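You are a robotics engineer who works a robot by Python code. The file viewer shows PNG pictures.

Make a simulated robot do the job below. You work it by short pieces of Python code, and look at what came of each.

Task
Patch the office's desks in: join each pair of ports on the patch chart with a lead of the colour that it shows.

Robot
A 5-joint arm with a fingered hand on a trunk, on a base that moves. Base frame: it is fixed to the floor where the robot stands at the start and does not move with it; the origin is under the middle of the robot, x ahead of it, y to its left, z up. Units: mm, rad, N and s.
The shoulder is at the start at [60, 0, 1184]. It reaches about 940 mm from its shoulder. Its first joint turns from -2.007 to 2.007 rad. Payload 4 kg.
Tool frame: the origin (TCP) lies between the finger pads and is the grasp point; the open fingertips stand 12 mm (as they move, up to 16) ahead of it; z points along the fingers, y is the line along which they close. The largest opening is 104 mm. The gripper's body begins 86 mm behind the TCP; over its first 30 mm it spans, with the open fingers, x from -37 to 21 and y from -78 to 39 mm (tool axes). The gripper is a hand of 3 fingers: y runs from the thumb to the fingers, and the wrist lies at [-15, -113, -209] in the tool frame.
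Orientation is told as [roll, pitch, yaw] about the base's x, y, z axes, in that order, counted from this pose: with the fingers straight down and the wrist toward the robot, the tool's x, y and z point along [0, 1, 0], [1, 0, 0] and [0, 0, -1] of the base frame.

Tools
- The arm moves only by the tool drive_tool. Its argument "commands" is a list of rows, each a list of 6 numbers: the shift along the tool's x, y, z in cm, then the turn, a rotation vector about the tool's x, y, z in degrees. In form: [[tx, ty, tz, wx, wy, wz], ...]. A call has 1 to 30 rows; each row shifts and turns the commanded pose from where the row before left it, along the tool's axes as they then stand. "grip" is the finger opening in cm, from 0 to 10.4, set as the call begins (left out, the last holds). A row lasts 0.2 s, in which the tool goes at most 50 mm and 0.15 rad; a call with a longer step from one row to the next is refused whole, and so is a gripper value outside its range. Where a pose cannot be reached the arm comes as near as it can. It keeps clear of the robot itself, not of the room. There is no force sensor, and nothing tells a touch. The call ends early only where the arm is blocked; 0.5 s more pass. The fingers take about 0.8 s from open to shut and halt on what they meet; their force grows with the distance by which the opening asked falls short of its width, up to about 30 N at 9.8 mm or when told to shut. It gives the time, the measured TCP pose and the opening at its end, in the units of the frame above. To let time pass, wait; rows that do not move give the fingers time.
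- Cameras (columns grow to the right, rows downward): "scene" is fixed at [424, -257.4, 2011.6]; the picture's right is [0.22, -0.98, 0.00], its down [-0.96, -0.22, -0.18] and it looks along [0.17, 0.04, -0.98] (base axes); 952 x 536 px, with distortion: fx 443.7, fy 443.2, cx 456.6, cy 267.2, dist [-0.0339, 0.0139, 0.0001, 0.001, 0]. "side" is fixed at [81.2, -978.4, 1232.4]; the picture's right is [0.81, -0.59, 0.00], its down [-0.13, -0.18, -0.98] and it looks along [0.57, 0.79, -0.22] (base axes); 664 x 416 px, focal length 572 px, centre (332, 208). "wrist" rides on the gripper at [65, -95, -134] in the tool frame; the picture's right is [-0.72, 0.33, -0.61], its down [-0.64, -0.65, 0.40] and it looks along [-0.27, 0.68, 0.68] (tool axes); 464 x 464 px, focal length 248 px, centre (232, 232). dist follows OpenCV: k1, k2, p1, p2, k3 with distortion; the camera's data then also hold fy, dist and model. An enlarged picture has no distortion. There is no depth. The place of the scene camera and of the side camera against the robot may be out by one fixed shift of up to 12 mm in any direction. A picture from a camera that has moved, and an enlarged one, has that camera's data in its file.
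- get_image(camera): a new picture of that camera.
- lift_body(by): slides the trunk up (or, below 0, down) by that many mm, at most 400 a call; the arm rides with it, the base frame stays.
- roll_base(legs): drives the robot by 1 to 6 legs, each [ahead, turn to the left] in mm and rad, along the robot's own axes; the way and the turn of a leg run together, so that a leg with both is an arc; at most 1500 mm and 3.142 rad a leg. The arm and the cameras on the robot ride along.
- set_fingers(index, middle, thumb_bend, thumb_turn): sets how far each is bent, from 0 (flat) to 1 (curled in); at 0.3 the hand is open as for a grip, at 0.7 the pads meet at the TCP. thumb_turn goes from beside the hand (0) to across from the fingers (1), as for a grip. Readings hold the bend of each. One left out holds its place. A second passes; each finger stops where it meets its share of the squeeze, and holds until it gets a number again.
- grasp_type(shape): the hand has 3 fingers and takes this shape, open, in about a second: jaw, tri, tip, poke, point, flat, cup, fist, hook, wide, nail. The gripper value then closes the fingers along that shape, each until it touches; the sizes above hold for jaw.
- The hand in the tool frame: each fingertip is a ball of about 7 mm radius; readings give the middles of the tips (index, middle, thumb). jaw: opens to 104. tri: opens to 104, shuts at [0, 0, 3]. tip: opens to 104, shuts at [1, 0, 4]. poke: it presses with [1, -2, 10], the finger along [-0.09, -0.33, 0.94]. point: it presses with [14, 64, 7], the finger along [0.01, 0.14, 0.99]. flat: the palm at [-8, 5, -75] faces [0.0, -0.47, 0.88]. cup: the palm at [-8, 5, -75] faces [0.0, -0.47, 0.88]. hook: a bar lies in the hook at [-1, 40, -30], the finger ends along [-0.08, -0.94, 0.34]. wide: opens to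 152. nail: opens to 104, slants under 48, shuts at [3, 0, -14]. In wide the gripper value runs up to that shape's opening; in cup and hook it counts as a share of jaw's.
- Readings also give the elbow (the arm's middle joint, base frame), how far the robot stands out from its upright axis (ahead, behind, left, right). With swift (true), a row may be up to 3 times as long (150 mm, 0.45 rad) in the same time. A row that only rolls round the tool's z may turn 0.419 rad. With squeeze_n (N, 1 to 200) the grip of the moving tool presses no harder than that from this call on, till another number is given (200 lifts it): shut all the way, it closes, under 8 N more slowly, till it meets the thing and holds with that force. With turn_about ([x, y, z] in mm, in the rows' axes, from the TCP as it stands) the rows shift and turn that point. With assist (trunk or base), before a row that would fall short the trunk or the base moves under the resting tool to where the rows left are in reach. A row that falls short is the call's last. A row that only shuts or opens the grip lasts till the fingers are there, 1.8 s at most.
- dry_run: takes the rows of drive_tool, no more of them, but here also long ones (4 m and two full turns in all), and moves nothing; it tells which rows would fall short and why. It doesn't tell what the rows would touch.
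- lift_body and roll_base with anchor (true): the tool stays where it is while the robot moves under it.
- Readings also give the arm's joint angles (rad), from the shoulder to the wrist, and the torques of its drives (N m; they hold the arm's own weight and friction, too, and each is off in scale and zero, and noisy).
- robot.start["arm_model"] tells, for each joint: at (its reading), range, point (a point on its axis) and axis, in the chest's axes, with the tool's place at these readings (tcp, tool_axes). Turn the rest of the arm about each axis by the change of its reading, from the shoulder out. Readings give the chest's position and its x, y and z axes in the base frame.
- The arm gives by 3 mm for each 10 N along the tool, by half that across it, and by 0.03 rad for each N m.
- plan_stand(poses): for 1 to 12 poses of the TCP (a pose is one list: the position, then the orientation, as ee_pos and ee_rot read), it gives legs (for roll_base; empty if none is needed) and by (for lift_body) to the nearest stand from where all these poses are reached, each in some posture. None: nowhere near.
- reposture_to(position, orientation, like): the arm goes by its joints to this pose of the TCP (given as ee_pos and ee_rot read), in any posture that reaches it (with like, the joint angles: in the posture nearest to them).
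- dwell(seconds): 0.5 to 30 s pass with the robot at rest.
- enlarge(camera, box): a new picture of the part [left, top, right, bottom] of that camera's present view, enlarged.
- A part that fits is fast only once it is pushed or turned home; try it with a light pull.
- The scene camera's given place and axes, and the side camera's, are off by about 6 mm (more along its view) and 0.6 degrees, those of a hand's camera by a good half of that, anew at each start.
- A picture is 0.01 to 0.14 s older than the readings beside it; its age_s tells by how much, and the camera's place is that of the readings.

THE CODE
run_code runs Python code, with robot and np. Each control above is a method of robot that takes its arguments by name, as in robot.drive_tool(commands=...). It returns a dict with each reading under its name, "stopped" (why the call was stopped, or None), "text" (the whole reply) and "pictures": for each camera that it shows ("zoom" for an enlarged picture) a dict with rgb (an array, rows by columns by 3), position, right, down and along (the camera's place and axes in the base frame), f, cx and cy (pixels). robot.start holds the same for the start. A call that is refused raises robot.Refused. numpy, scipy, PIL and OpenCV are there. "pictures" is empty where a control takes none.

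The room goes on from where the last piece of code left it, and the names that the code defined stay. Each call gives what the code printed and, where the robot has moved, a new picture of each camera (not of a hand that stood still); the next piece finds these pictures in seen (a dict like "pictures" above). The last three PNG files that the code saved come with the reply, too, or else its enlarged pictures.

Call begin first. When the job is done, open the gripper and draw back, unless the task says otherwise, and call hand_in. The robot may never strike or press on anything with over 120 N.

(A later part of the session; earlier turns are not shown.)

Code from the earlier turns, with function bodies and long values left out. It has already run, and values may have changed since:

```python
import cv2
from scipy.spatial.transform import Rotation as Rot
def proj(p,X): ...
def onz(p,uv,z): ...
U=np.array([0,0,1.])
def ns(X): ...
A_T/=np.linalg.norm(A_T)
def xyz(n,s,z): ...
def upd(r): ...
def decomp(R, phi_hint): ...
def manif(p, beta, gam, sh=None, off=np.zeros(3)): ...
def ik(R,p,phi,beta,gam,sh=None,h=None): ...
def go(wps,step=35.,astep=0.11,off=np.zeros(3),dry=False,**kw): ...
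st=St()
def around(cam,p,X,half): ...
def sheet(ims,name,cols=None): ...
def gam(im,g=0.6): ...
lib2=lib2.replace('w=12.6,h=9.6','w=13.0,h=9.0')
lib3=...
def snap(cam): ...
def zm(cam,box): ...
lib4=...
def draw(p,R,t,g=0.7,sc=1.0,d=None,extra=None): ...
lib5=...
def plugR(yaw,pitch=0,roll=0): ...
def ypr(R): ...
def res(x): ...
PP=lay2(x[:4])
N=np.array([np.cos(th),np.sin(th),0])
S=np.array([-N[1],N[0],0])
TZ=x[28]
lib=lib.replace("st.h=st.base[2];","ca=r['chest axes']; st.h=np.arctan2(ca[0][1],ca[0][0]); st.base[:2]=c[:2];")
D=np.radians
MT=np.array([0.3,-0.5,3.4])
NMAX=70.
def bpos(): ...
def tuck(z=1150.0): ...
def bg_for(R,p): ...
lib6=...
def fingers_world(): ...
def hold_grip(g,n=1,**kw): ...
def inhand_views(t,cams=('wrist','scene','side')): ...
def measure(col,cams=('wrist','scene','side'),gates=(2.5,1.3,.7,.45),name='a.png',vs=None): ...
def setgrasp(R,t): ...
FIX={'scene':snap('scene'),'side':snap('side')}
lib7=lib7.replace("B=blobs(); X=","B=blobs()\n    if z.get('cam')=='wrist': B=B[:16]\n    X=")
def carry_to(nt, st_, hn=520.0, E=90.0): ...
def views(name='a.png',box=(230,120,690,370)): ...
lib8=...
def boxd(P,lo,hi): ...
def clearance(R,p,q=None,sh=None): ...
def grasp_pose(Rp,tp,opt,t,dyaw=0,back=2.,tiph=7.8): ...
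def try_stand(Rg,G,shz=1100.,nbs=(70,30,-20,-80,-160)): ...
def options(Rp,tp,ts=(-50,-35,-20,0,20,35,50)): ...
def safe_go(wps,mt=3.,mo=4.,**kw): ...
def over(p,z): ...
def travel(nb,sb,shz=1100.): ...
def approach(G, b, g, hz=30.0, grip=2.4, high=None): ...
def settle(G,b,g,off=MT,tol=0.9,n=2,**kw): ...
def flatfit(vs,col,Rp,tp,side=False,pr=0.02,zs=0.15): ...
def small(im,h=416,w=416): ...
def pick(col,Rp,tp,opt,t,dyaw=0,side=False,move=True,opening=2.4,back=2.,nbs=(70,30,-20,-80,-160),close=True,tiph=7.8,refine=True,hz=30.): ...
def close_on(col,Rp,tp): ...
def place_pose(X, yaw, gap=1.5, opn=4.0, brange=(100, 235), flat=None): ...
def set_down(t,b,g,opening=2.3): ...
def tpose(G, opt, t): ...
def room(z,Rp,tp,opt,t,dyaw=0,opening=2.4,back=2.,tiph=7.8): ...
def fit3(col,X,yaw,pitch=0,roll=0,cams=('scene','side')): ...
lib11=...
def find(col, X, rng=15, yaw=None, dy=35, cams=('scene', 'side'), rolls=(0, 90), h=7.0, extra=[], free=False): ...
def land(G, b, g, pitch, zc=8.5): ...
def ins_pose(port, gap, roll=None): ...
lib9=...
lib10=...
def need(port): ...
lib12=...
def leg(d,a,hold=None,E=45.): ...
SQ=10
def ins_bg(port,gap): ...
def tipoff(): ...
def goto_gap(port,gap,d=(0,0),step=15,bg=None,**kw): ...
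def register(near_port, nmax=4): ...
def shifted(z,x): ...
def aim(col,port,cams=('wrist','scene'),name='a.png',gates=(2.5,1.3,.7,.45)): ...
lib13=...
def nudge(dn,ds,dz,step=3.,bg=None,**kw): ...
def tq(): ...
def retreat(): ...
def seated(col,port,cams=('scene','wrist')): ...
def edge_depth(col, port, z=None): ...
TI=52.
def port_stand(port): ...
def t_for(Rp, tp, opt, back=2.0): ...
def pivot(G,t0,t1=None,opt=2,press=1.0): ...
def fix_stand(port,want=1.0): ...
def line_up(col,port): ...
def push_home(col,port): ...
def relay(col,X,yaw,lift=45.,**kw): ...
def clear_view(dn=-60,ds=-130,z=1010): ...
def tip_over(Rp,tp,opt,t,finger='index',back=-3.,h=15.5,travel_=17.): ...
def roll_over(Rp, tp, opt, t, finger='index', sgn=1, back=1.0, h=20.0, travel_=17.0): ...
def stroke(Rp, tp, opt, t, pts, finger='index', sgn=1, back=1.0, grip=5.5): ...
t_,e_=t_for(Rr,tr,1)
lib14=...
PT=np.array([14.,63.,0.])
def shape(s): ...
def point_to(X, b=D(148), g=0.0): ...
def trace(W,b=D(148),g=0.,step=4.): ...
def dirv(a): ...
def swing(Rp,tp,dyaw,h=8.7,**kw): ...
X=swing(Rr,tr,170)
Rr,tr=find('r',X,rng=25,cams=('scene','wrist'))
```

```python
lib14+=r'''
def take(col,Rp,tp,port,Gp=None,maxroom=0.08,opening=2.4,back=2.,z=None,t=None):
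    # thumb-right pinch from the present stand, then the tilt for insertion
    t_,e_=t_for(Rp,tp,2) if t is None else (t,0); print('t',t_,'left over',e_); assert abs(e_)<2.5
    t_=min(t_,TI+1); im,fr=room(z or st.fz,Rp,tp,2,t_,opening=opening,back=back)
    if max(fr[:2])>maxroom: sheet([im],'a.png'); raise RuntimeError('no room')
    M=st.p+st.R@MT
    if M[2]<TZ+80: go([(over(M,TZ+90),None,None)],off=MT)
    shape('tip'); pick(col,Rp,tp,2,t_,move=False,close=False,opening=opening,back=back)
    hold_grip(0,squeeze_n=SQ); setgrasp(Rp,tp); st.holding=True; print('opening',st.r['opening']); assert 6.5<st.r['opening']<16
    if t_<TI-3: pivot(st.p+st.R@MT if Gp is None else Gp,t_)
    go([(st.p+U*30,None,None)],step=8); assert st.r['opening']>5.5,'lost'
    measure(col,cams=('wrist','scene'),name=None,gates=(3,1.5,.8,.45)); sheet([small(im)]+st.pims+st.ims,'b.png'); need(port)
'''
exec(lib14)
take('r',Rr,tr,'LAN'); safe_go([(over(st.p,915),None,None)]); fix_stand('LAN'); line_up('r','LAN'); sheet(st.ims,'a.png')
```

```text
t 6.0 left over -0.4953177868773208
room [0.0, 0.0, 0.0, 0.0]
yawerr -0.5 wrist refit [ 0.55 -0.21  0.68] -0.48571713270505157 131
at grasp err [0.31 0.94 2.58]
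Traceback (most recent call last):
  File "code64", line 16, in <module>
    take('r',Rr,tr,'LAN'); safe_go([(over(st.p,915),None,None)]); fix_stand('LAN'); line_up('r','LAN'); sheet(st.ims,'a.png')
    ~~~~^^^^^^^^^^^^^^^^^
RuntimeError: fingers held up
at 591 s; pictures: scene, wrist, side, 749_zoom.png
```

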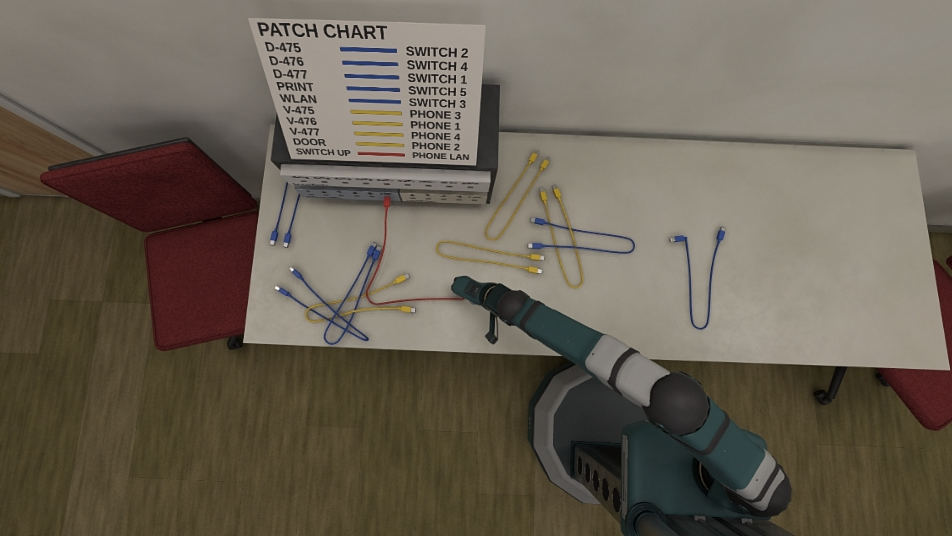

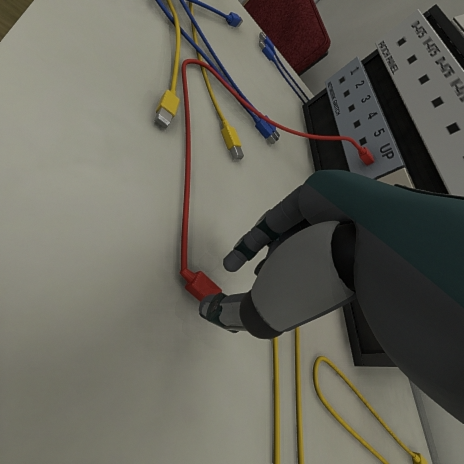

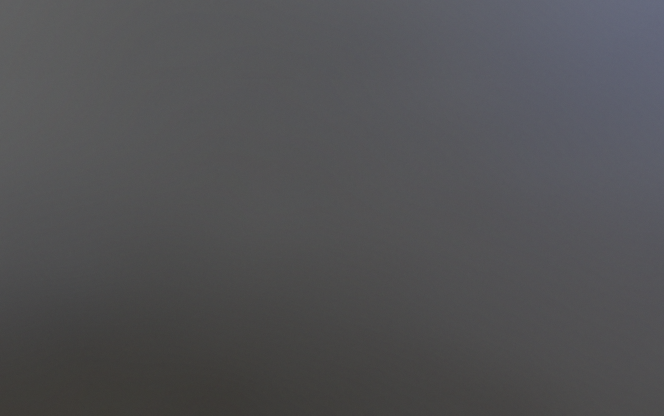

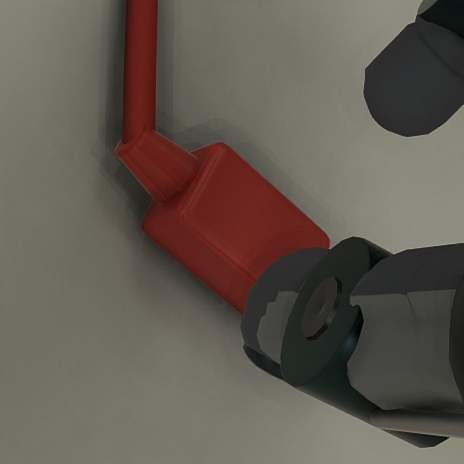

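```python
lib9=lib9.replace("tiph=7.8","tiph=8.6"); lib10=lib10.replace("tiph=7.8","tiph=8.6").replace("if e[2]>2.0:","if e[2]>2.9:").replace("settle(G,b,g,tol=0.8,n=1)\n    e=","\n    if abs((st.p+st.R@MT-G)[2])<1.2 or np.linalg.norm((st.p+st.R@MT-G)[:2])>1.6: settle(G,b,g,tol=0.9,n=1)\n    e=").replace("go([(G+U*10,b,g)],off=MT,step=10); go([(G+U*1.0,b,g)],off=MT,step=5);","go([(G+U*12,b,g)],off=MT,step=10); go([(G+U*5.5,b,g)],off=MT,step=5); go([(G,b,g)],off=MT,step=3)"); lib11=lib11.replace("tiph=7.8","tiph=8.6")
lib14=lib14.replace("TZ+8.6); b,g,y=tpose","TZ+9.2); b,g,y=tpose").replace("""    M=st.p+st.R@MT
    if M[2]<TZ+80: go([(over(M,TZ+90),None,None)],off=MT)
    shape('tip')""","""    M=st.p+st.R@MT
    if M[2]<TZ+80 and st.r['shape']!='tip': go([(over(M,TZ+90),None,None)],off=MT)
    shape('tip')""")
for l in (lib9,lib10,lib11,lib14): exec(l)
take('r',Rr,tr,'LAN'); safe_go([(over(st.p,915),None,None)]); fix_stand('LAN'); line_up('r','LAN'); sheet(st.ims,'a.png')
```

```text
t 6.0 left over -0.4993370488866712
room [0.0, 0.0, 0.0, 0.0]
yawerr -0.5 wrist refit [-1.14  1.23  0.58] -0.32537010389206245 130
at grasp err [-0.14 -0.16 -0.12]
opening 5.2
Traceback (most recent call last):
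  File "code65", line 8, in <module>
    take('r',Rr,tr,'LAN'); safe_go([(over(st.p,915),None,None)]); fix_stand('LAN'); line_up('r','LAN'); sheet(st.ims,'a.png')
    ~~~~^^^^^^^^^^^^^^^^^
AssertionError
at 596 s; pictures: scene, wrist, side, 757_zoom.png
```

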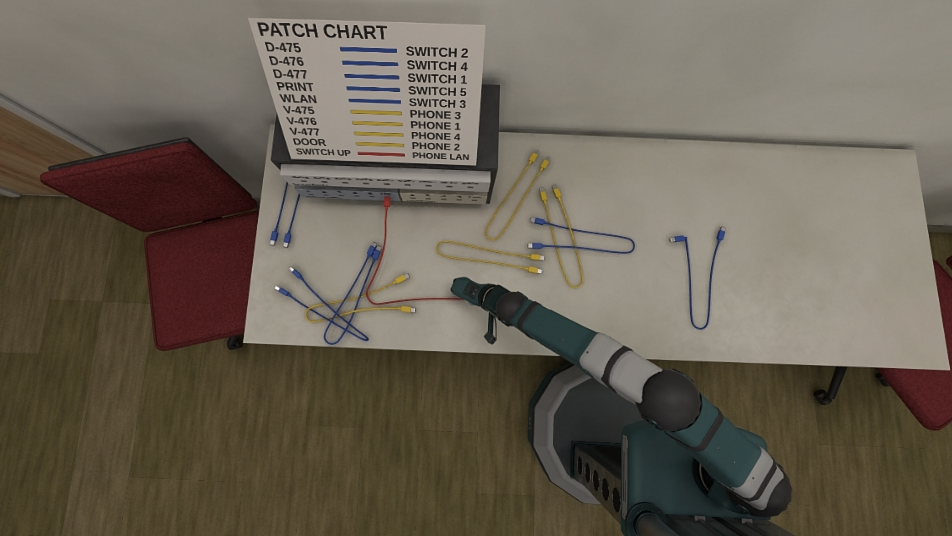

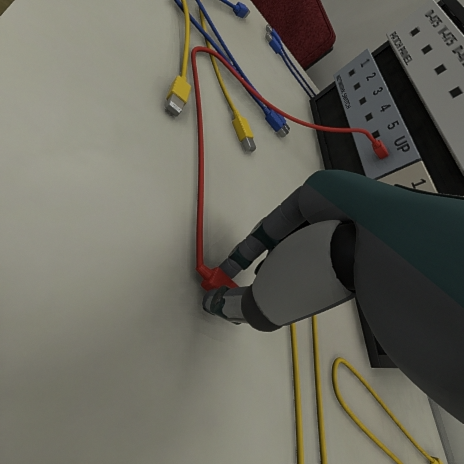

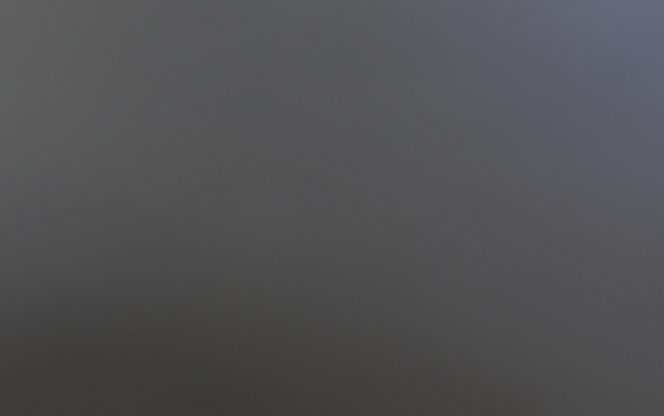

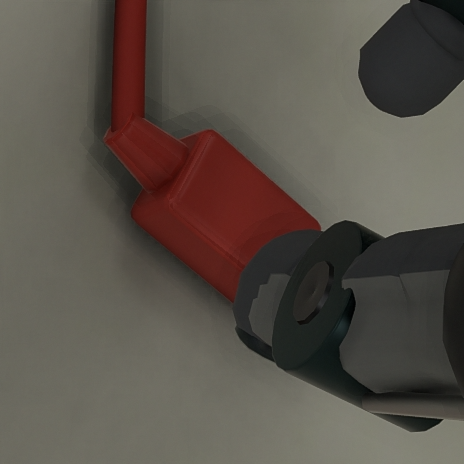

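```python
print(st.r['text']); R,t=measure('r',cams=('wrist',),name=None); w=snap('wrist'); z=around('wrist',w,st.p,45); im=draw(z,R,t)
for X in fingers_world()[[0,2]]:
    u=proj(z,X); k=z['f']/((X-z['position'])@z['along']); cv2.circle(im,(int(u[0]),int(u[1])),int(7*k),(255,255,0),1)
sheet([im,gam(z,0.5)],'a.png')
```

```text
time_s: 596.4
ee_pos: [573.3, -260.8, 832.5]
ee_rot: [-0.104, -0.007, 1.269]
opening: 5.2
shape: tip
bend: [0.64, 0.93, 0.66, 1.0]
fingertips: [[1.1, 10.8, 5.0], [-9.4, -3.6, -46.9], [0.1, -15.1, 3.7]]
joint angles: [-0.986, 0.962, 0.0, 1.381, 0.0, 0.138, -0.168]
joint torques: [-0.08, -17.74, -0.52, -3.74, 0.1, -0.02, 0.01]
elbow: [413.8, -622.7, 1263.1]
joints allow a turn about the tool's z of: [0.0, 0.0]
trunk travel left (down, up): [-613.0, 377.0]
robot x, y, heading: [231.2, -902.5, 0.148]
stands out: [471.0, 286.0, 631.0, 326.0]
chest position: [229.8, -903.8, 1099.9]
chest axes: [[0.9887, 0.1496, 0.0001], [-0.1496, 0.9887, -0.0001], [-0.0001, 0.0001, 1.0]]
plug [ 519.72 -359.01  826.48] ypr [-27.    -1.73   0.08] in tool [-0.87 -2.73  6.13] n [103] rms [0.11] sd [2.18 1.86 1.39 0.51 0.43 0.73]
at 596 s; pictures: a.png
```

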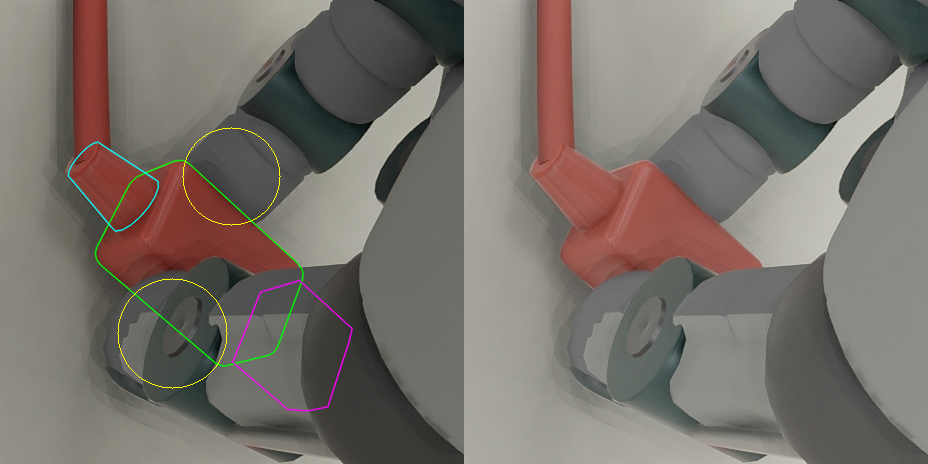

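```python
def held(): return 18.5<st.tips[0,1]-st.tips[2,1]<34 and abs(st.tips[0,0]-st.tips[2,0])<6
lib14=lib14.replace("assert 6.5<st.r['opening']<16","assert held()").replace("assert st.r['opening']>5.5,'lost'","assert held(),'lost'")
lib10=lib10.replace("if not 6.5<st.r['opening']<16:","st.holding=True\n    if not held():").replace("if st.r['opening']<5.5:","if not held():"); lib12=lib12.replace("st.r['opening']<5:","not held():")
for l in (lib10,lib12,lib14): exec(l)
pivot(st.p+st.R@MT,6); go([(st.p+U*30,None,None)],step=8); print(st.tips,st.r['opening']); assert held()
measure('r',cams=('wrist','scene'),name='b.png',gates=(3,1.5,.8,.45)); need('LAN')
safe_go([(over(st.p,915),None,None)]); fix_stand('LAN'); line_up('r','LAN'); sheet(st.ims,'a.png')
```

```text
[[  0.9   9.7   4.1]
 [ -8.8  -1.9 -58.9]
 [ -0.1 -13.9   3.1]] 8.2
plug [ 522.98 -355.21  854.09] ypr [ 11.03 -14.19  -0.44] in tool [-0.48 -2.12  6.47] n [97, 77] rms [0.15, 0.11] sd [0.59 0.34 0.23 0.05 0.04 0.06]
need az 54.8 b 128.1 g -51.2 stand [   70. -1188.   856.]
yaw at port from here -9.8, best -9.5, stand s -935
Traceback (most recent call last):
  File "code67", line 7, in <module>
    safe_go([(over(st.p,915),None,None)]); fix_stand('LAN'); line_up('r','LAN'); sheet(st.ims,'a.png')
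                                           ~~~~~~~~~^^^^^^^
RuntimeError: grip too skew
at 604 s; pictures: scene, wrist, side, b.png
```

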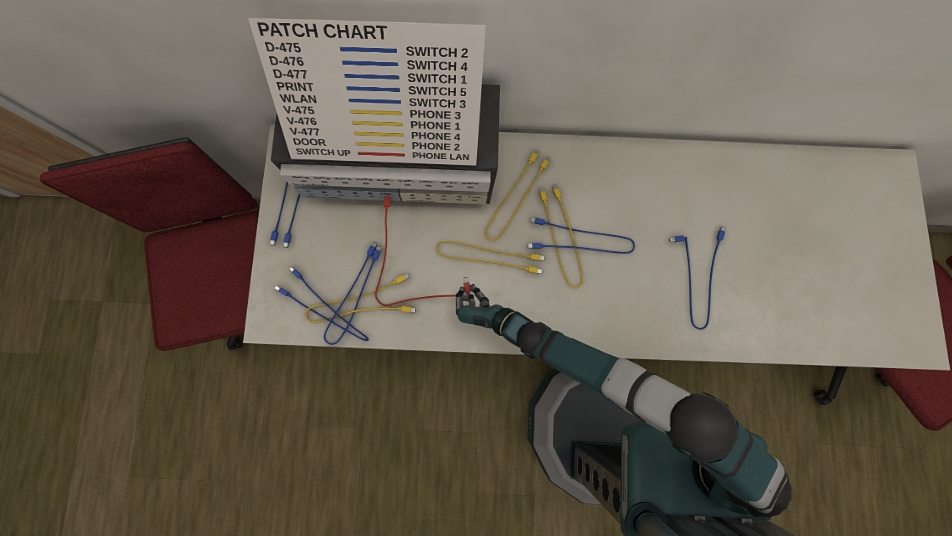

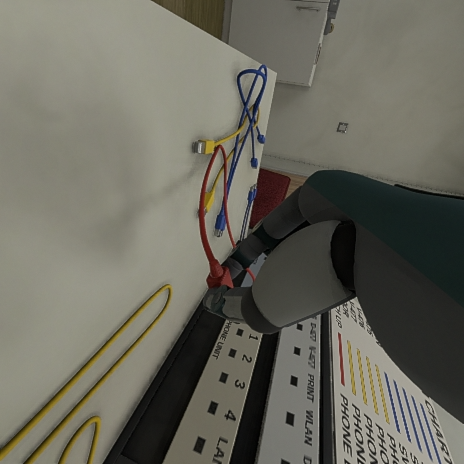

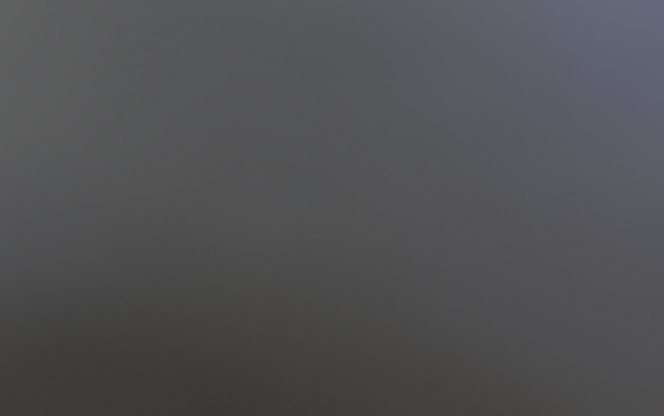

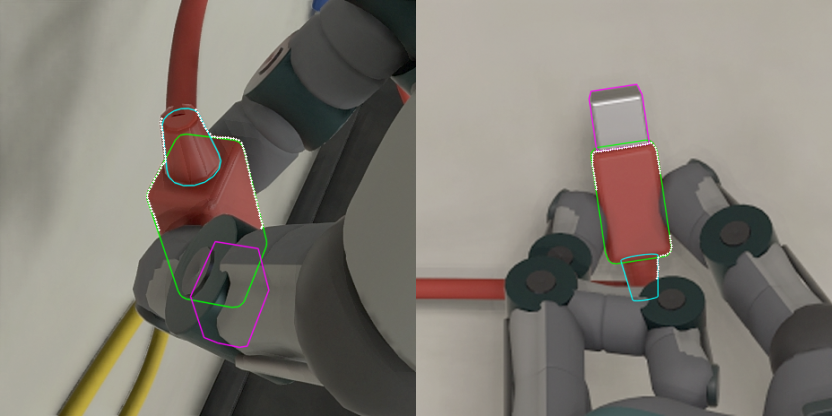

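```python
measure('r',cams=('wrist','scene'),name=None); print(st.tips,st.r['opening'])
G=xyz(522,-357,TZ+9.2); b,g,y=tpose(G,2,TI); go([(G+U*15,b,g)],off=MT,step=15); go([(G,b,g)],off=MT,step=4)
setgrasp(plugR(D(y)),over(G+2*dirv(D(y)),TZ+5.9)); measure('r',cams=('wrist','scene'),name=None); i1=st.ims
hold_grip(2.4,2); go([(st.p+U*28,None,None)],step=8); st.holding=False
Rr,tr=find('r',G,rng=10,yaw=y,cams=('scene','wrist')); sheet(i1+st.fims,'a.png'); print(y,t_for(Rr,tr,2))
```

```text
plug [ 522.71 -355.86  912.04] ypr [ 11.09 -15.77  -1.2 ] in tool [-1.07 -2.56  6.66] n [66, 79] rms [0.22, 0.09] sd [0.65 0.4  0.21 0.06 0.04 0.09]
[[  0.9   9.7   4.1]
 [ -8.8  -1.9 -58.9]
 [ -0.1 -13.9   3.1]] 8.2
plug [ 526.51 -357.72  828.85] ypr [ 10.92 -10.55  -0.05] in tool [-0.21 -2.05  5.74] n [93, 75] rms [0.12, 0.08] sd [0.55 0.33 0.21 0.05 0.04 0.06]
found r [ 525.76 -358.46  825.56] ypr [10.04 -0.1   0.3 ] det 0.64 n [110, 191] score 280
14.153218025206687 (np.float64(44.0), np.float64(-0.010209303996282997))
at 609 s; pictures: scene, wrist, side, a.png
```

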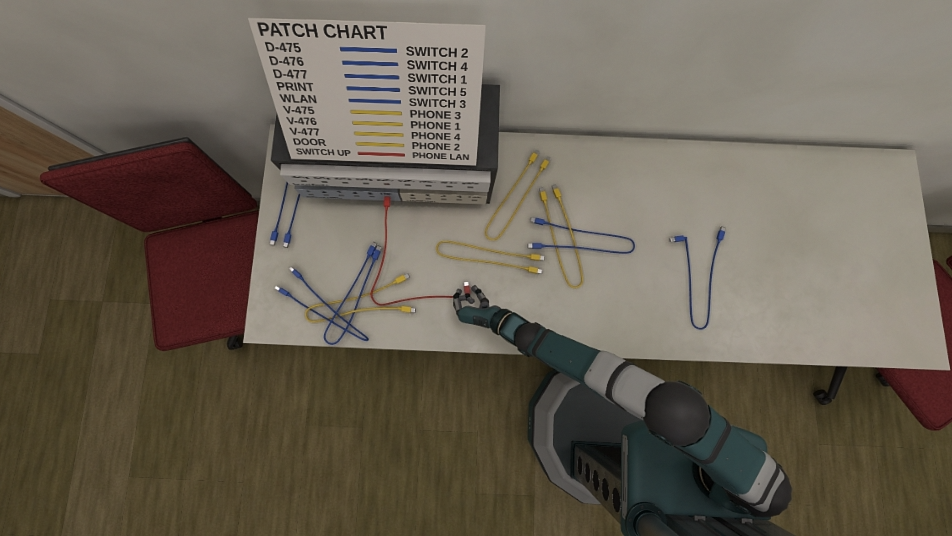

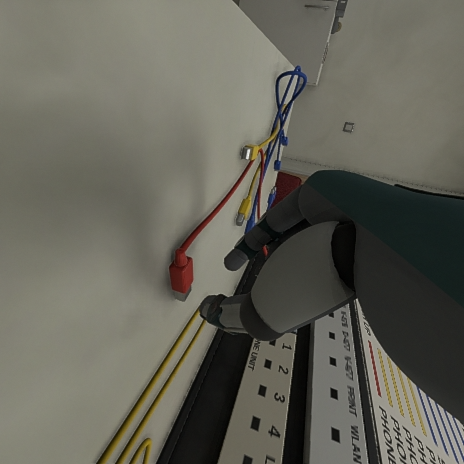

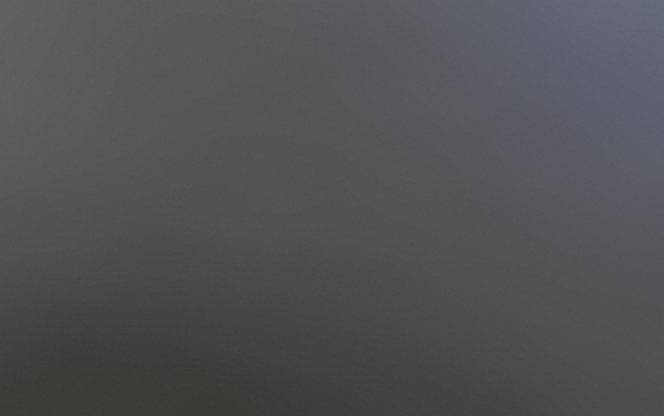

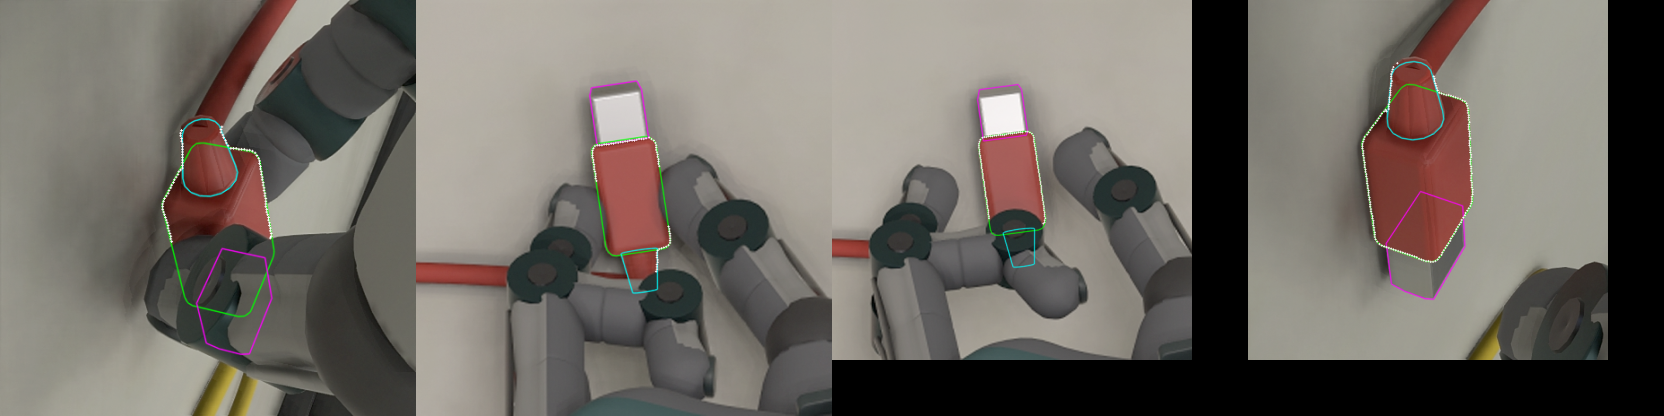

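```python
lib15=r'''
def solve_back(Rp,tp,off=1.0,t=None):
    # way ahead (along the heading) after which the tilted pinch is square to the plug
    Rg,G=grasp_pose(Rp,tp,2,t or TI,-off); b,g=bg_for(Rg,G) if False else (lambda a:decomp(Rg,np.arctan2(a[1],a[0]))[1:])(Rg@A_T); f=np.array([np.cos(st.h),np.sin(st.h),0]); best=None
    for d in np.arange(-330,NMAX+2-bpos()[0],2.):
        sh=st.sh+f*d; R,p,phi=manif(G,b,g,sh=sh,off=MT); e=np.degrees(Rot.from_matrix(R@Rg.T).as_rotvec()[2]); q,ok,Dw=ik(R,p,phi,b,g,sh)
        if ok and Dw<688 and q[3]<2.5 and (best is None or abs(e)<abs(best[1])): best=(d,e)
    return best
def take(col,Rp,tp,port,maxroom=0.08,opening=2.4,back=2.,z=None,off=1.0,tol=(-4.,1.2)):
    # pinch at the tilt for insertion; the base backs or advances so that the pinch is square
    t_=TI-ypr(Rp)[1]*(abs(ypr(Rp)[1])>3); r_=solve_back(Rp,tp,off,t_); print('base shift, yaw left',r_)
    if r_ is None or not tol[0]<r_[1]<tol[1]: raise RuntimeError('cannot square up')
    im,fr=room(z or st.fz,Rp,tp,2,t_,opening=opening,back=back)
    if max(fr[:2])>maxroom: sheet([im],'a.png'); raise RuntimeError('no room')
    M=st.p+st.R@MT
    if M[2]<TZ+80 and (st.r['shape']!='tip' or abs(r_[0])>8): go([(over(M,TZ+90),None,None)],off=MT)
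    shape('tip')
    if abs(r_[0])>8: leg(r_[0],0)
    pick(col,Rp,tp,2,t_,move=False,close=False,opening=opening,back=back)
    hold_grip(0,n=2,squeeze_n=SQ); setgrasp(Rp,tp); st.holding=True; print('opening',st.r['opening'],st.tips[0,1]-st.tips[2,1]); assert held()
    go([(st.p+U*30,None,None)],step=8); assert held(),'lost'
    measure(col,cams=('wrist','scene'),name=None,gates=(3,1.5,.8,.45)); sheet([small(im)]+st.pims+st.ims[:1],'b.png'); need(port)
def to_stand(port,z=None):
    # with the plug in hand: up, and the base straight ahead again
    X=st.p.copy(); go([(over(X,z or PP[port][2]+5),None,None)],step=15)
    d=(NMAX-bpos()[0])/np.cos(bpos()[2])
    if d>4: leg(d,0,st.p.copy() if st.p@N+d>650 else None)
    fix_stand(port)
'''
exec(lib15)
take('r',Rr,tr,'LAN'); to_stand('LAN'); line_up('r','LAN'); sheet(st.ims,'a.png')
```

```text
base shift, yaw left (np.float64(-74.0), np.float64(-0.036559432331813815))
room [0.0, 0.0, 0.0, 0.0]
yawerr -0.9 wrist refit [-0.    0.94  0.31] -0.86870814971779 170
at grasp err [-0.51 -1.13 -1.33]
opening 11.6 23.8
plug [ 524.56 -358.44  855.8 ] ypr [ 5.83 -0.48 -1.78] in tool [ 1.32 -0.09  5.95] n [95, 58] rms [0.12, 0.18] sd [0.61 0.39 0.39 0.07 0.07 0.07]
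need az 47.8 b 118.4 g -63.1 stand [  70. -997.  678.]
yaw at port from here -2.5, best -0.5, stand s -971
reg [] [0. 0. 0.] [0. 0. 0.]
plug [ 712.52 -366.05  914.5 ] ypr [ 0.31 -0.45  2.09] in tool [1.44 1.01 6.79] n [92, 60] rms [0.13, 0.13] sd [0.56 0.38 0.36 0.06 0.06 0.07]
tip from port [-12.     1.25  -0.11] ypr [ 0.31 -0.45  2.09]
reg [] [0. 0. 0.] [0. 0. 0.]
plug [ 714.3  -367.01  915.5 ] ypr [ 0.78  0.05 -0.22] in tool [1.26 0.44 6.4 ] n [91, 57] rms [0.1, 0.1] sd [0.49 0.36 0.36 0.06 0.07 0.07]
tip from port [-10.23   0.5    0.68] ypr [ 0.78  0.05 -0.22]
reg [] [0. 0. 0.] [0. 0. 0.]
plug [ 720.91 -366.72  914.35] ypr [-0.96 -0.52  0.15] in tool [ 0.72 -0.08  5.73] n [91, 57] rms [0.14, 0.14] sd [0.55 0.37 0.39 0.07 0.07 0.07]
tip from port [-3.61 -0.   -0.22] ypr [-0.96 -0.52  0.15]
reg [] [0. 0. 0.] [0. 0. 0.]
plug [ 722.14 -367.58  913.33] ypr [-0.28 -0.3   0.2 ] in tool [1.11 0.93 6.56] n [92, 59] rms [0.13, 0.15] sd [0.53 0.37 0.38 0.07 0.07 0.07]
tip from port [-2.39 -0.55 -1.34] ypr [-0.28 -0.3   0.2 ]
reg [] [0. 0. 0.] [0. 0. 0.]
plug [ 723.32 -366.67  915.31] ypr [-0.03 -0.44 -0.73] in tool [ 0.46 -0.17  5.32] n [93, 55] rms [0.11, 0.16] sd [0.51 0.35 0.36 0.07 0.07 0.07]
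tip from port [-1.2   0.47  0.71] ypr [-0.03 -0.44 -0.73]
reg [] [0. 0. 0.] [0. 0. 0.]
plug [ 722.7  -367.08  914.87] ypr [ 0.06 -0.64 -1.05] in tool [ 0.46 -0.27  5.23] n [92, 55] rms [0.1, 0.16] sd [0.52 0.34 0.37 0.06 0.07 0.07]
tip from port [-1.82  0.1   0.36] ypr [ 0.06 -0.64 -1.05]
at 650 s; pictures: scene, wrist, side, b.png, a.png
```

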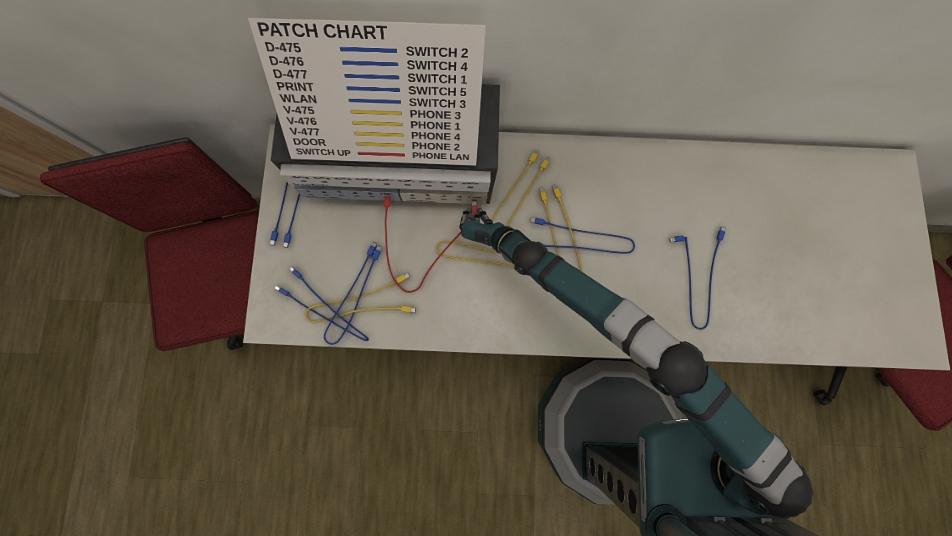

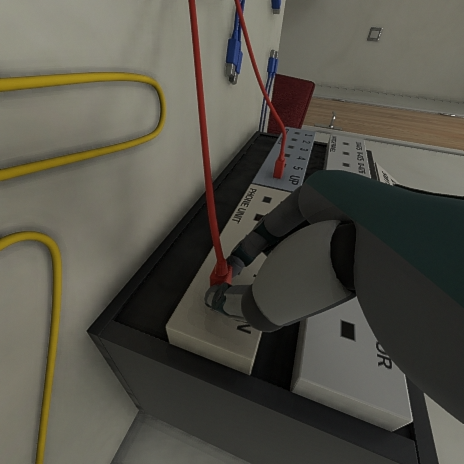

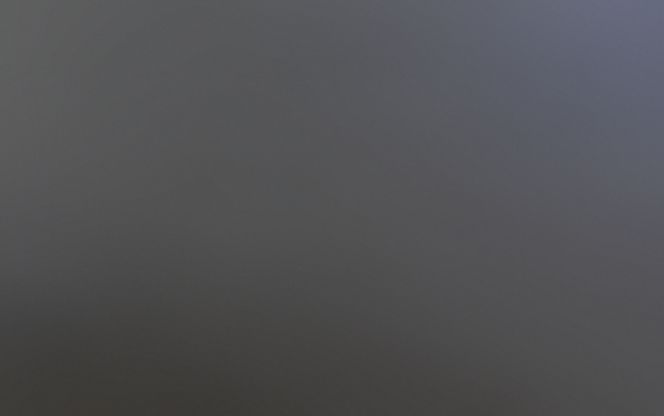

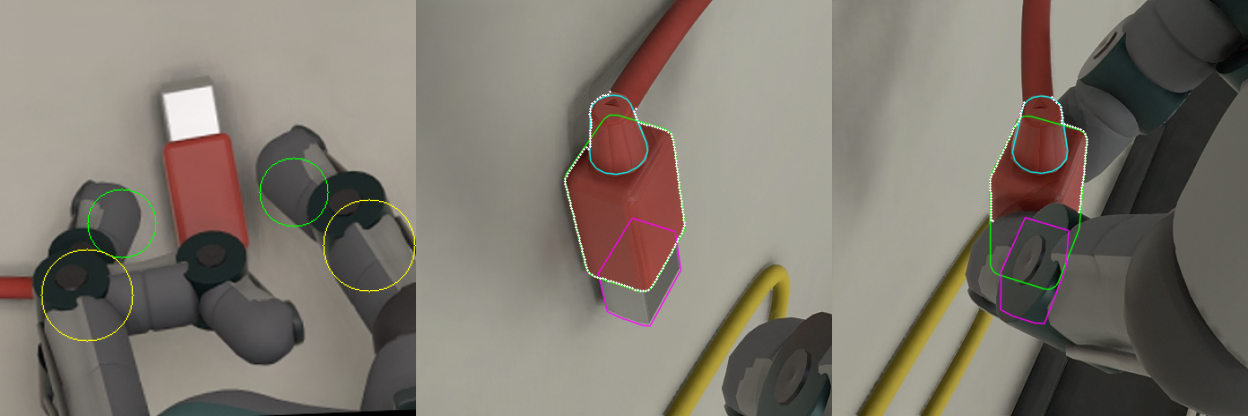

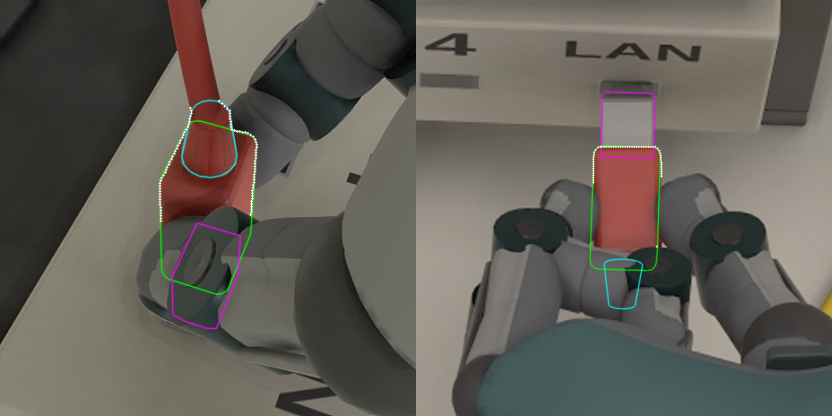

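```python
HANDPOLY=np.array([(205,298),(222,258),(262,218),(300,186),(320,171),(464,193),(464,422),(378,342),(357,298),(305,321),(265,331),(215,315)],np.int32)
lib13=lib13.replace("True)>-10: continue","True)>-6: continue").replace("    print('reg',[k for k,_,_ in obs],ns(x[3:]),x[:3]*1000)\n","    st.nreg=len(obs)\n").replace("R,t=measure(col,vs=vs,name=name,gates=gates); e=ns(t+26*R[:,0]-PP[port]); print('tip from port',e,'ypr',ypr(R))","R,t=measure(col,vs=vs,name=name,gates=gates,quiet=True); e=ns(t+26*R[:,0]-PP[port]); print('tip',e,'ypr',ypr(R).round(1),'reg',st.nreg,st.q_)")
lib7=lib7.replace("name='a.png',vs=None):","name='a.png',vs=None,quiet=False):").replace("    print('plug',ns(t),'ypr',ypr(R),'in tool',st.gt,'n',[len(c) for c in CS],'rms',rms,'sd',np.sqrt(np.diag(cov))*([57.3]*3+[1]*3))","    st.q_=([len(c) for c in CS],rms)\n    if not quiet: print('plug',ns(t).round(1),'ypr',ypr(R).round(1),'in tool',st.gt.round(1),st.q_)")
exec(lib7); exec(lib13)
st.e,a=aim('r','LAN',name=None); assert abs(st.e[1])<0.6 and abs(st.e[2])<1.0
push_home('r','LAN'); clear_view()
```

```text
tip [-1.86  0.43  0.21] ypr [ 1.5  0.1 -0.6] reg 2 ([89, 56], [0.1, 0.09])
tip [3.26 0.16 0.12] ypr [ 1.2 -0.4 -0.2] reg 2 ([94, 57], [0.12, 0.1])
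 J1 1.55
tip [4.54 0.2  0.07] ypr [ 3.6 -0.7 -1.5] reg 3 ([94, 54], [0.12, 0.1])
 J1 4.2 edge -9.0
tip [8.41 0.23 0.32] ypr [ 2.3 -1.2 -1.1] reg 3 ([96, 48], [0.11, 0.09])
 J1 6.0 edge -5.1
tip [13.44  0.19  0.39] ypr [ 0.5 -0.2 -0.7] reg 3 ([92, 51], [0.09, 0.1])
 J1 6.6 edge 0.1
 pull J1 0.7 edge 0.1
LAN edge after release 0.1
at 662 s; pictures: scene, wrist, side, a.png
```

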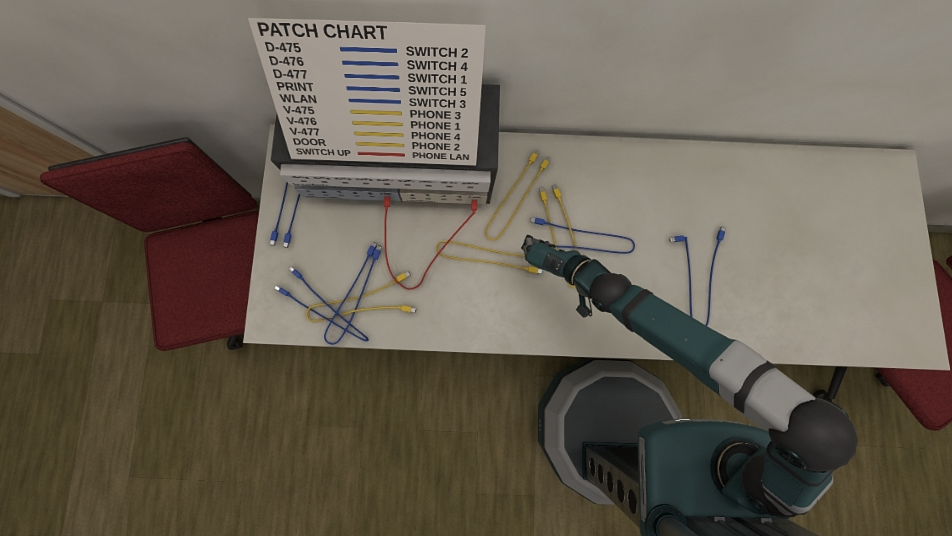

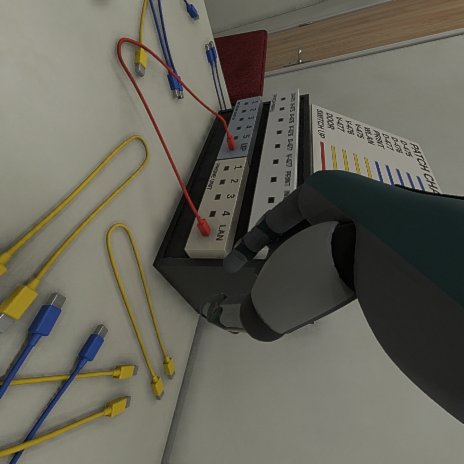

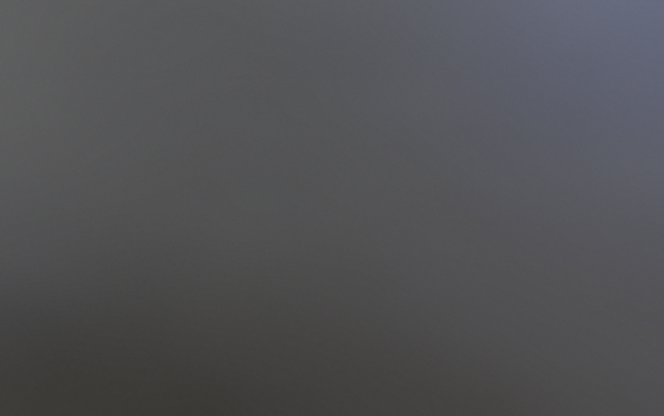

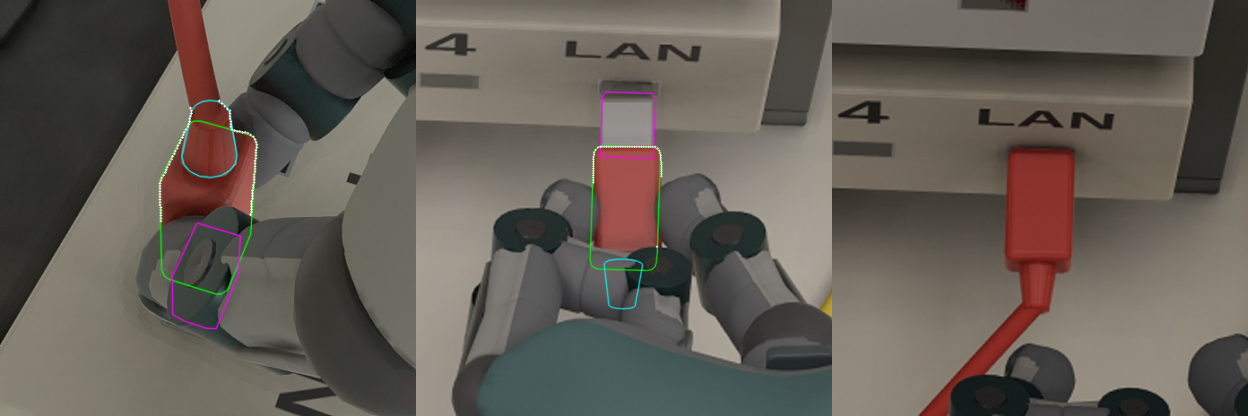

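```python
lib14=lib14.replace("nudge(-(f*0.8+1.8),0.8,0,step=1.5)","nudge(-(f*0.8+3.8),0.8,0,step=1.5)").replace("nudge(1.2,0,0); hold_grip","nudge(1.8,0,0); hold_grip"); exec(lib14); exec(lib15)
open('libs.py','w').write('\n'.join([lib,lib2,lib3,lib4,lib5,lib6,lib7,lib8,lib9,lib10,lib11,lib12,lib13,lib14,lib15]))
tuck()
a=zm('scene',(470,185,600,295)); b_=zm('scene',(265,235,425,350))
sheet([a['rgb'][:,130:830],b_['rgb'][:,100:800]],'a.png')
```

```text
at 667 s; pictures: scene, wrist, side, a.png
```

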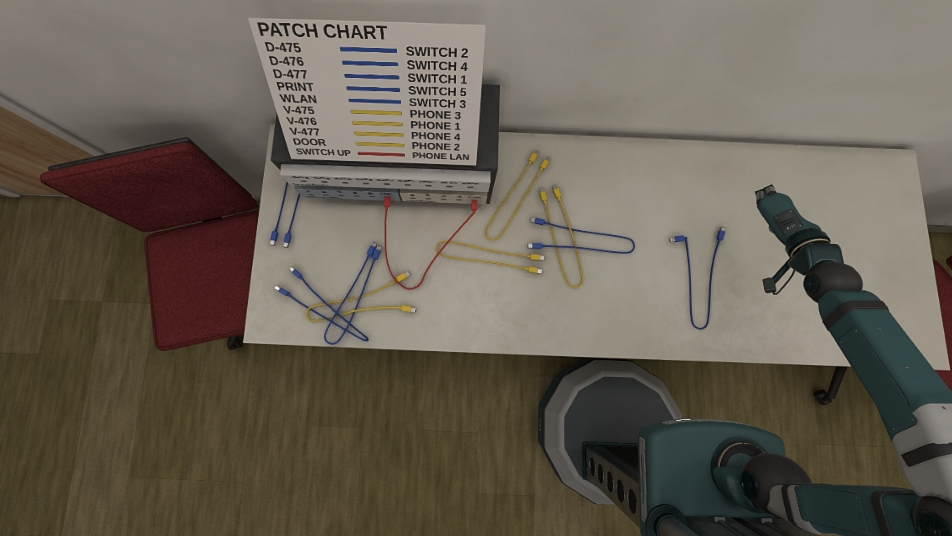

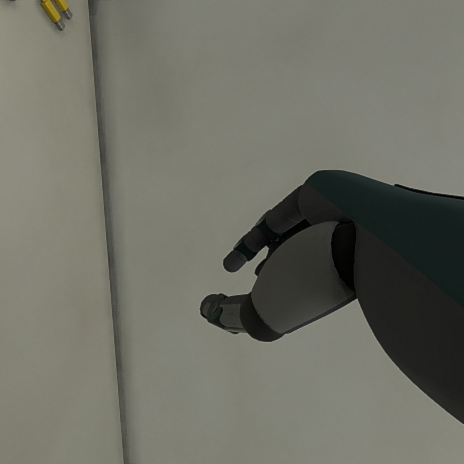

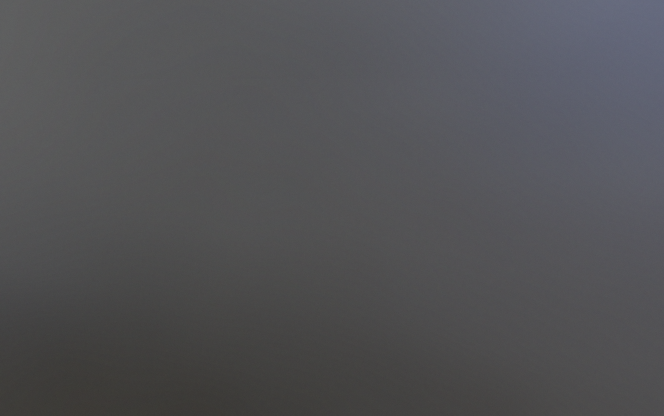

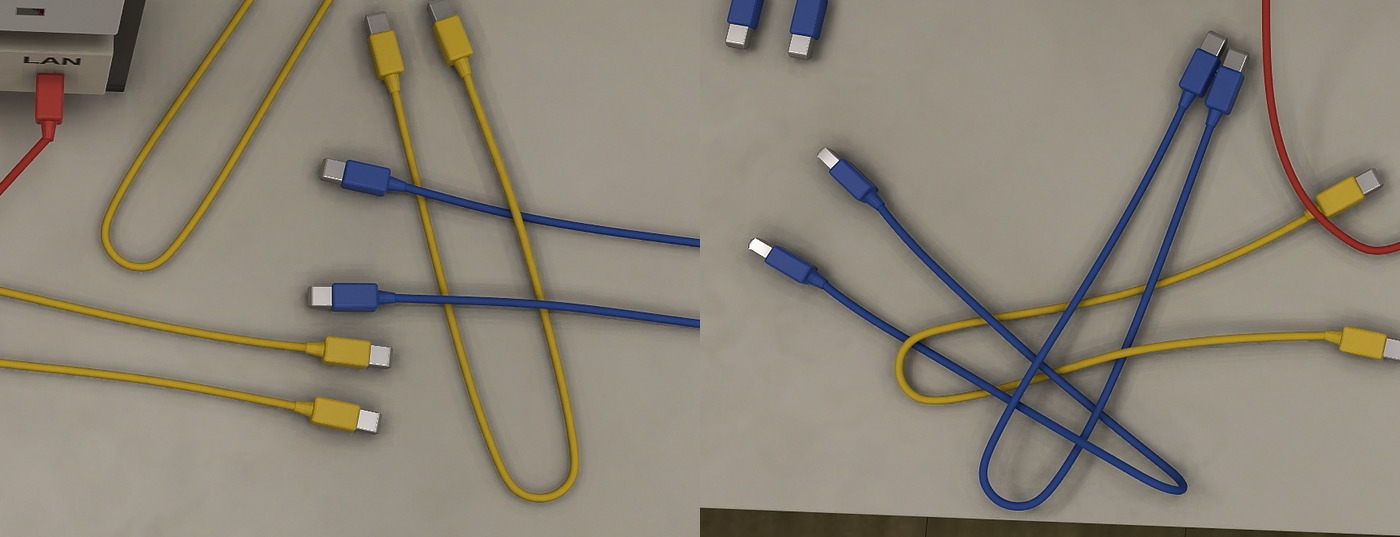

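```python
lib15+=r'''
def grab(col,Rp,tp,opt=2,maxroom=0.08,opening=2.4,back=2.,side=False,z=None,t=None,tiph=8.6,lift=30.,refine=True):
    # any square pinch from the present stand
    t_,e_=t_for(Rp,tp,opt) if t is None else (t,0); print('t',t_,'left over %.1f'%e_); assert abs(e_)<5
    t_=float(np.clip(t_,-53 if opt==1 else -50,53 if opt==2 else 48)); im,fr=room(z or st.fz,Rp,tp,opt,t_,opening=opening,back=back)
    if max(fr[:2])>maxroom: sheet([im],'a.png'); raise RuntimeError('no room')
    M=st.p+st.R@MT
    if M[2]<TZ+80 and st.r['shape']!='tip': go([(over(M,TZ+90),None,None)],off=MT)
    shape('tip'); pick(col,Rp,tp,opt,t_,move=False,close=False,opening=opening,back=back,side=side,tiph=tiph,refine=refine)
    hold_grip(0,n=2,squeeze_n=SQ); setgrasp(Rp,tp); st.holding=True; st.t=t_; st.opt=opt; assert held()
    if lift:
        go([(st.p+U*lift,None,None)],step=8); assert held(),'lost'
        measure(col,cams=('wrist',),name=None); st.gims=[small(im)]+st.ims
def put(X,t=None,z=50.,opening=2.3,rise=30.):
    # carry low, land with the tilt the hand has, tilt on the table if asked, let go
    M=st.p+st.R@MT; G=over(X,TZ+9.2); b,g,y=tpose(G,st.opt,st.t)
    if np.linalg.norm((M-G)[:2])>3 or M[2]>TZ+14: safe_go([(over(M,max(M[2],TZ+z)),None,None),(over(G,TZ+z),b,g),(G+U*10,b,g)],off=MT,step=20,astep=0.08); go([(G,b,g)],off=MT,step=4)
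    if t is not None and abs(t-st.t)>2: y=pivot(G,st.t,t,st.opt,press=-0.8)
    hold_grip(opening,2); go([(st.p+U*rise,None,None)],step=9); st.holding=False; return G,y
'''
exec(lib15)
sc_=FIX['scene']; Ra,ta=find('y',onz(sc_,(535,270),TZ+6),yaw=-100,cams=('scene',),rolls=(0,)); za=st.fz
travel(*port_stand('P1')); grab('y',Ra,ta,2,z=za,opening=2.3,lift=45); sheet(st.gims+[small(gam(around('wrist',snap('wrist'),st.p,110)))],'a.png')
```

```text
found y [ 589.13 -535.53  825.91] ypr [-100.24   -1.47   -0.59] det 0.96 n [161] score 146
t -30.0 left over -0.3
room [0.0, 0.0, 0.46, 0.0]
yawerr -0.3 wrist refit [ 0.18  0.48 -0.08] 0.2553530930206023 75
at grasp err [-0.18  0.01  1.52]
plug [ 587.4 -535.9  872.5] ypr [-97.9  -0.2   1.2] in tool [-2.6 -2.3  4. ] ([83], [0.22])
at 690 s; pictures: scene, wrist, side, a.png
```

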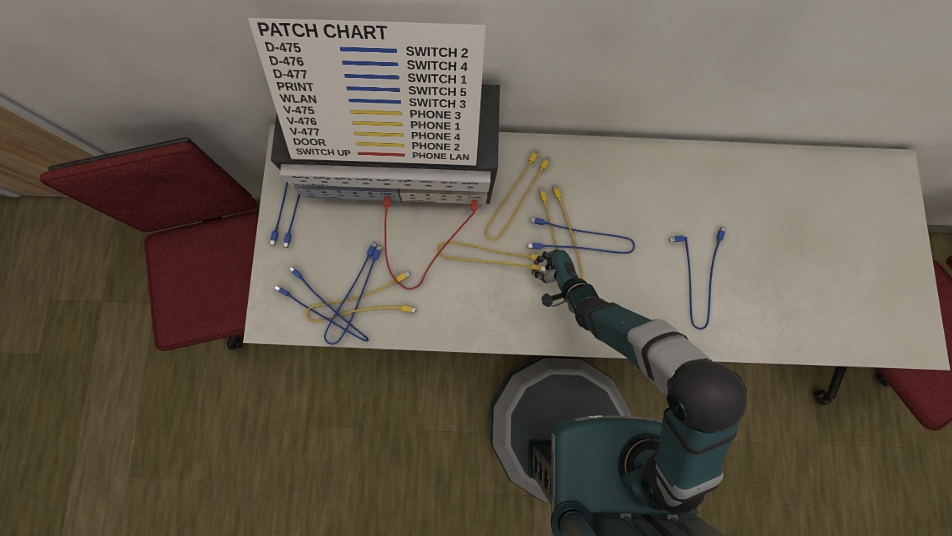

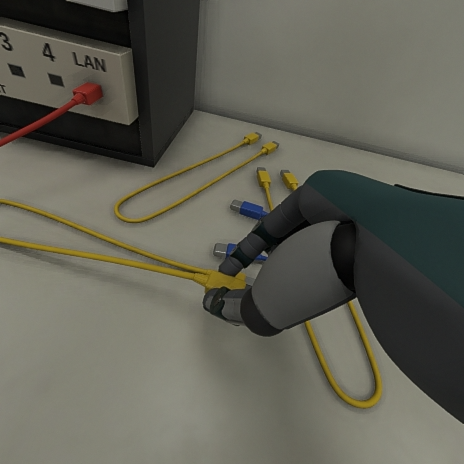

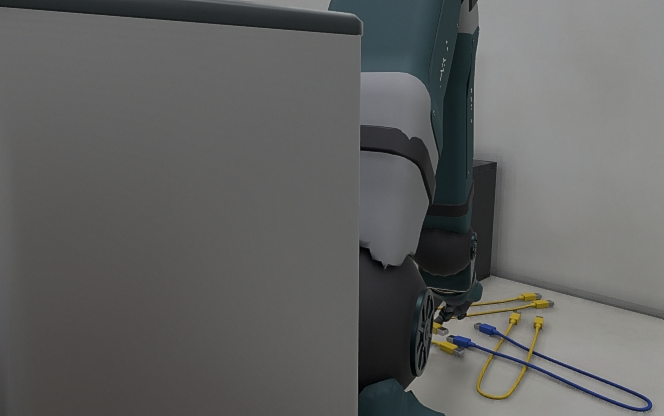

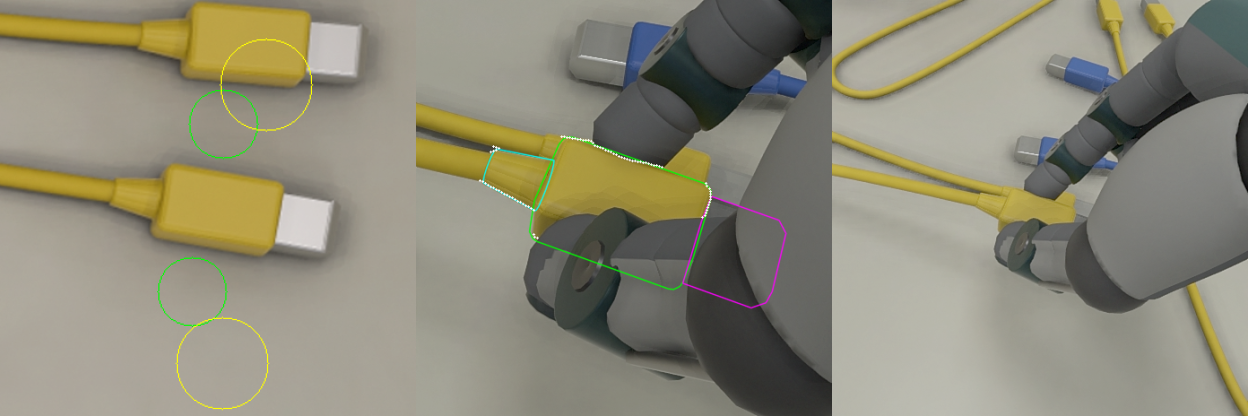

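```python
G,y=put(xyz(425,-470,0)); clear_view(dn=120,ds=-250); views(box=(380,170,660,340))
```

```text
Traceback (most recent call last):
  File "code73", line 1, in <module>
    G,y=put(xyz(425,-470,0)); clear_view(dn=120,ds=-250); views(box=(380,170,660,340))
        ~~~^^^^^^^^^^^^^^^^^
RuntimeError: out of reach at [ 443.93 -479.04  873.2 ] q=[-0.66  0.43  0.    2.57  0.   -0.66  0.77] D=269
at 690 s; pictures: none, as the robot has not moved
```

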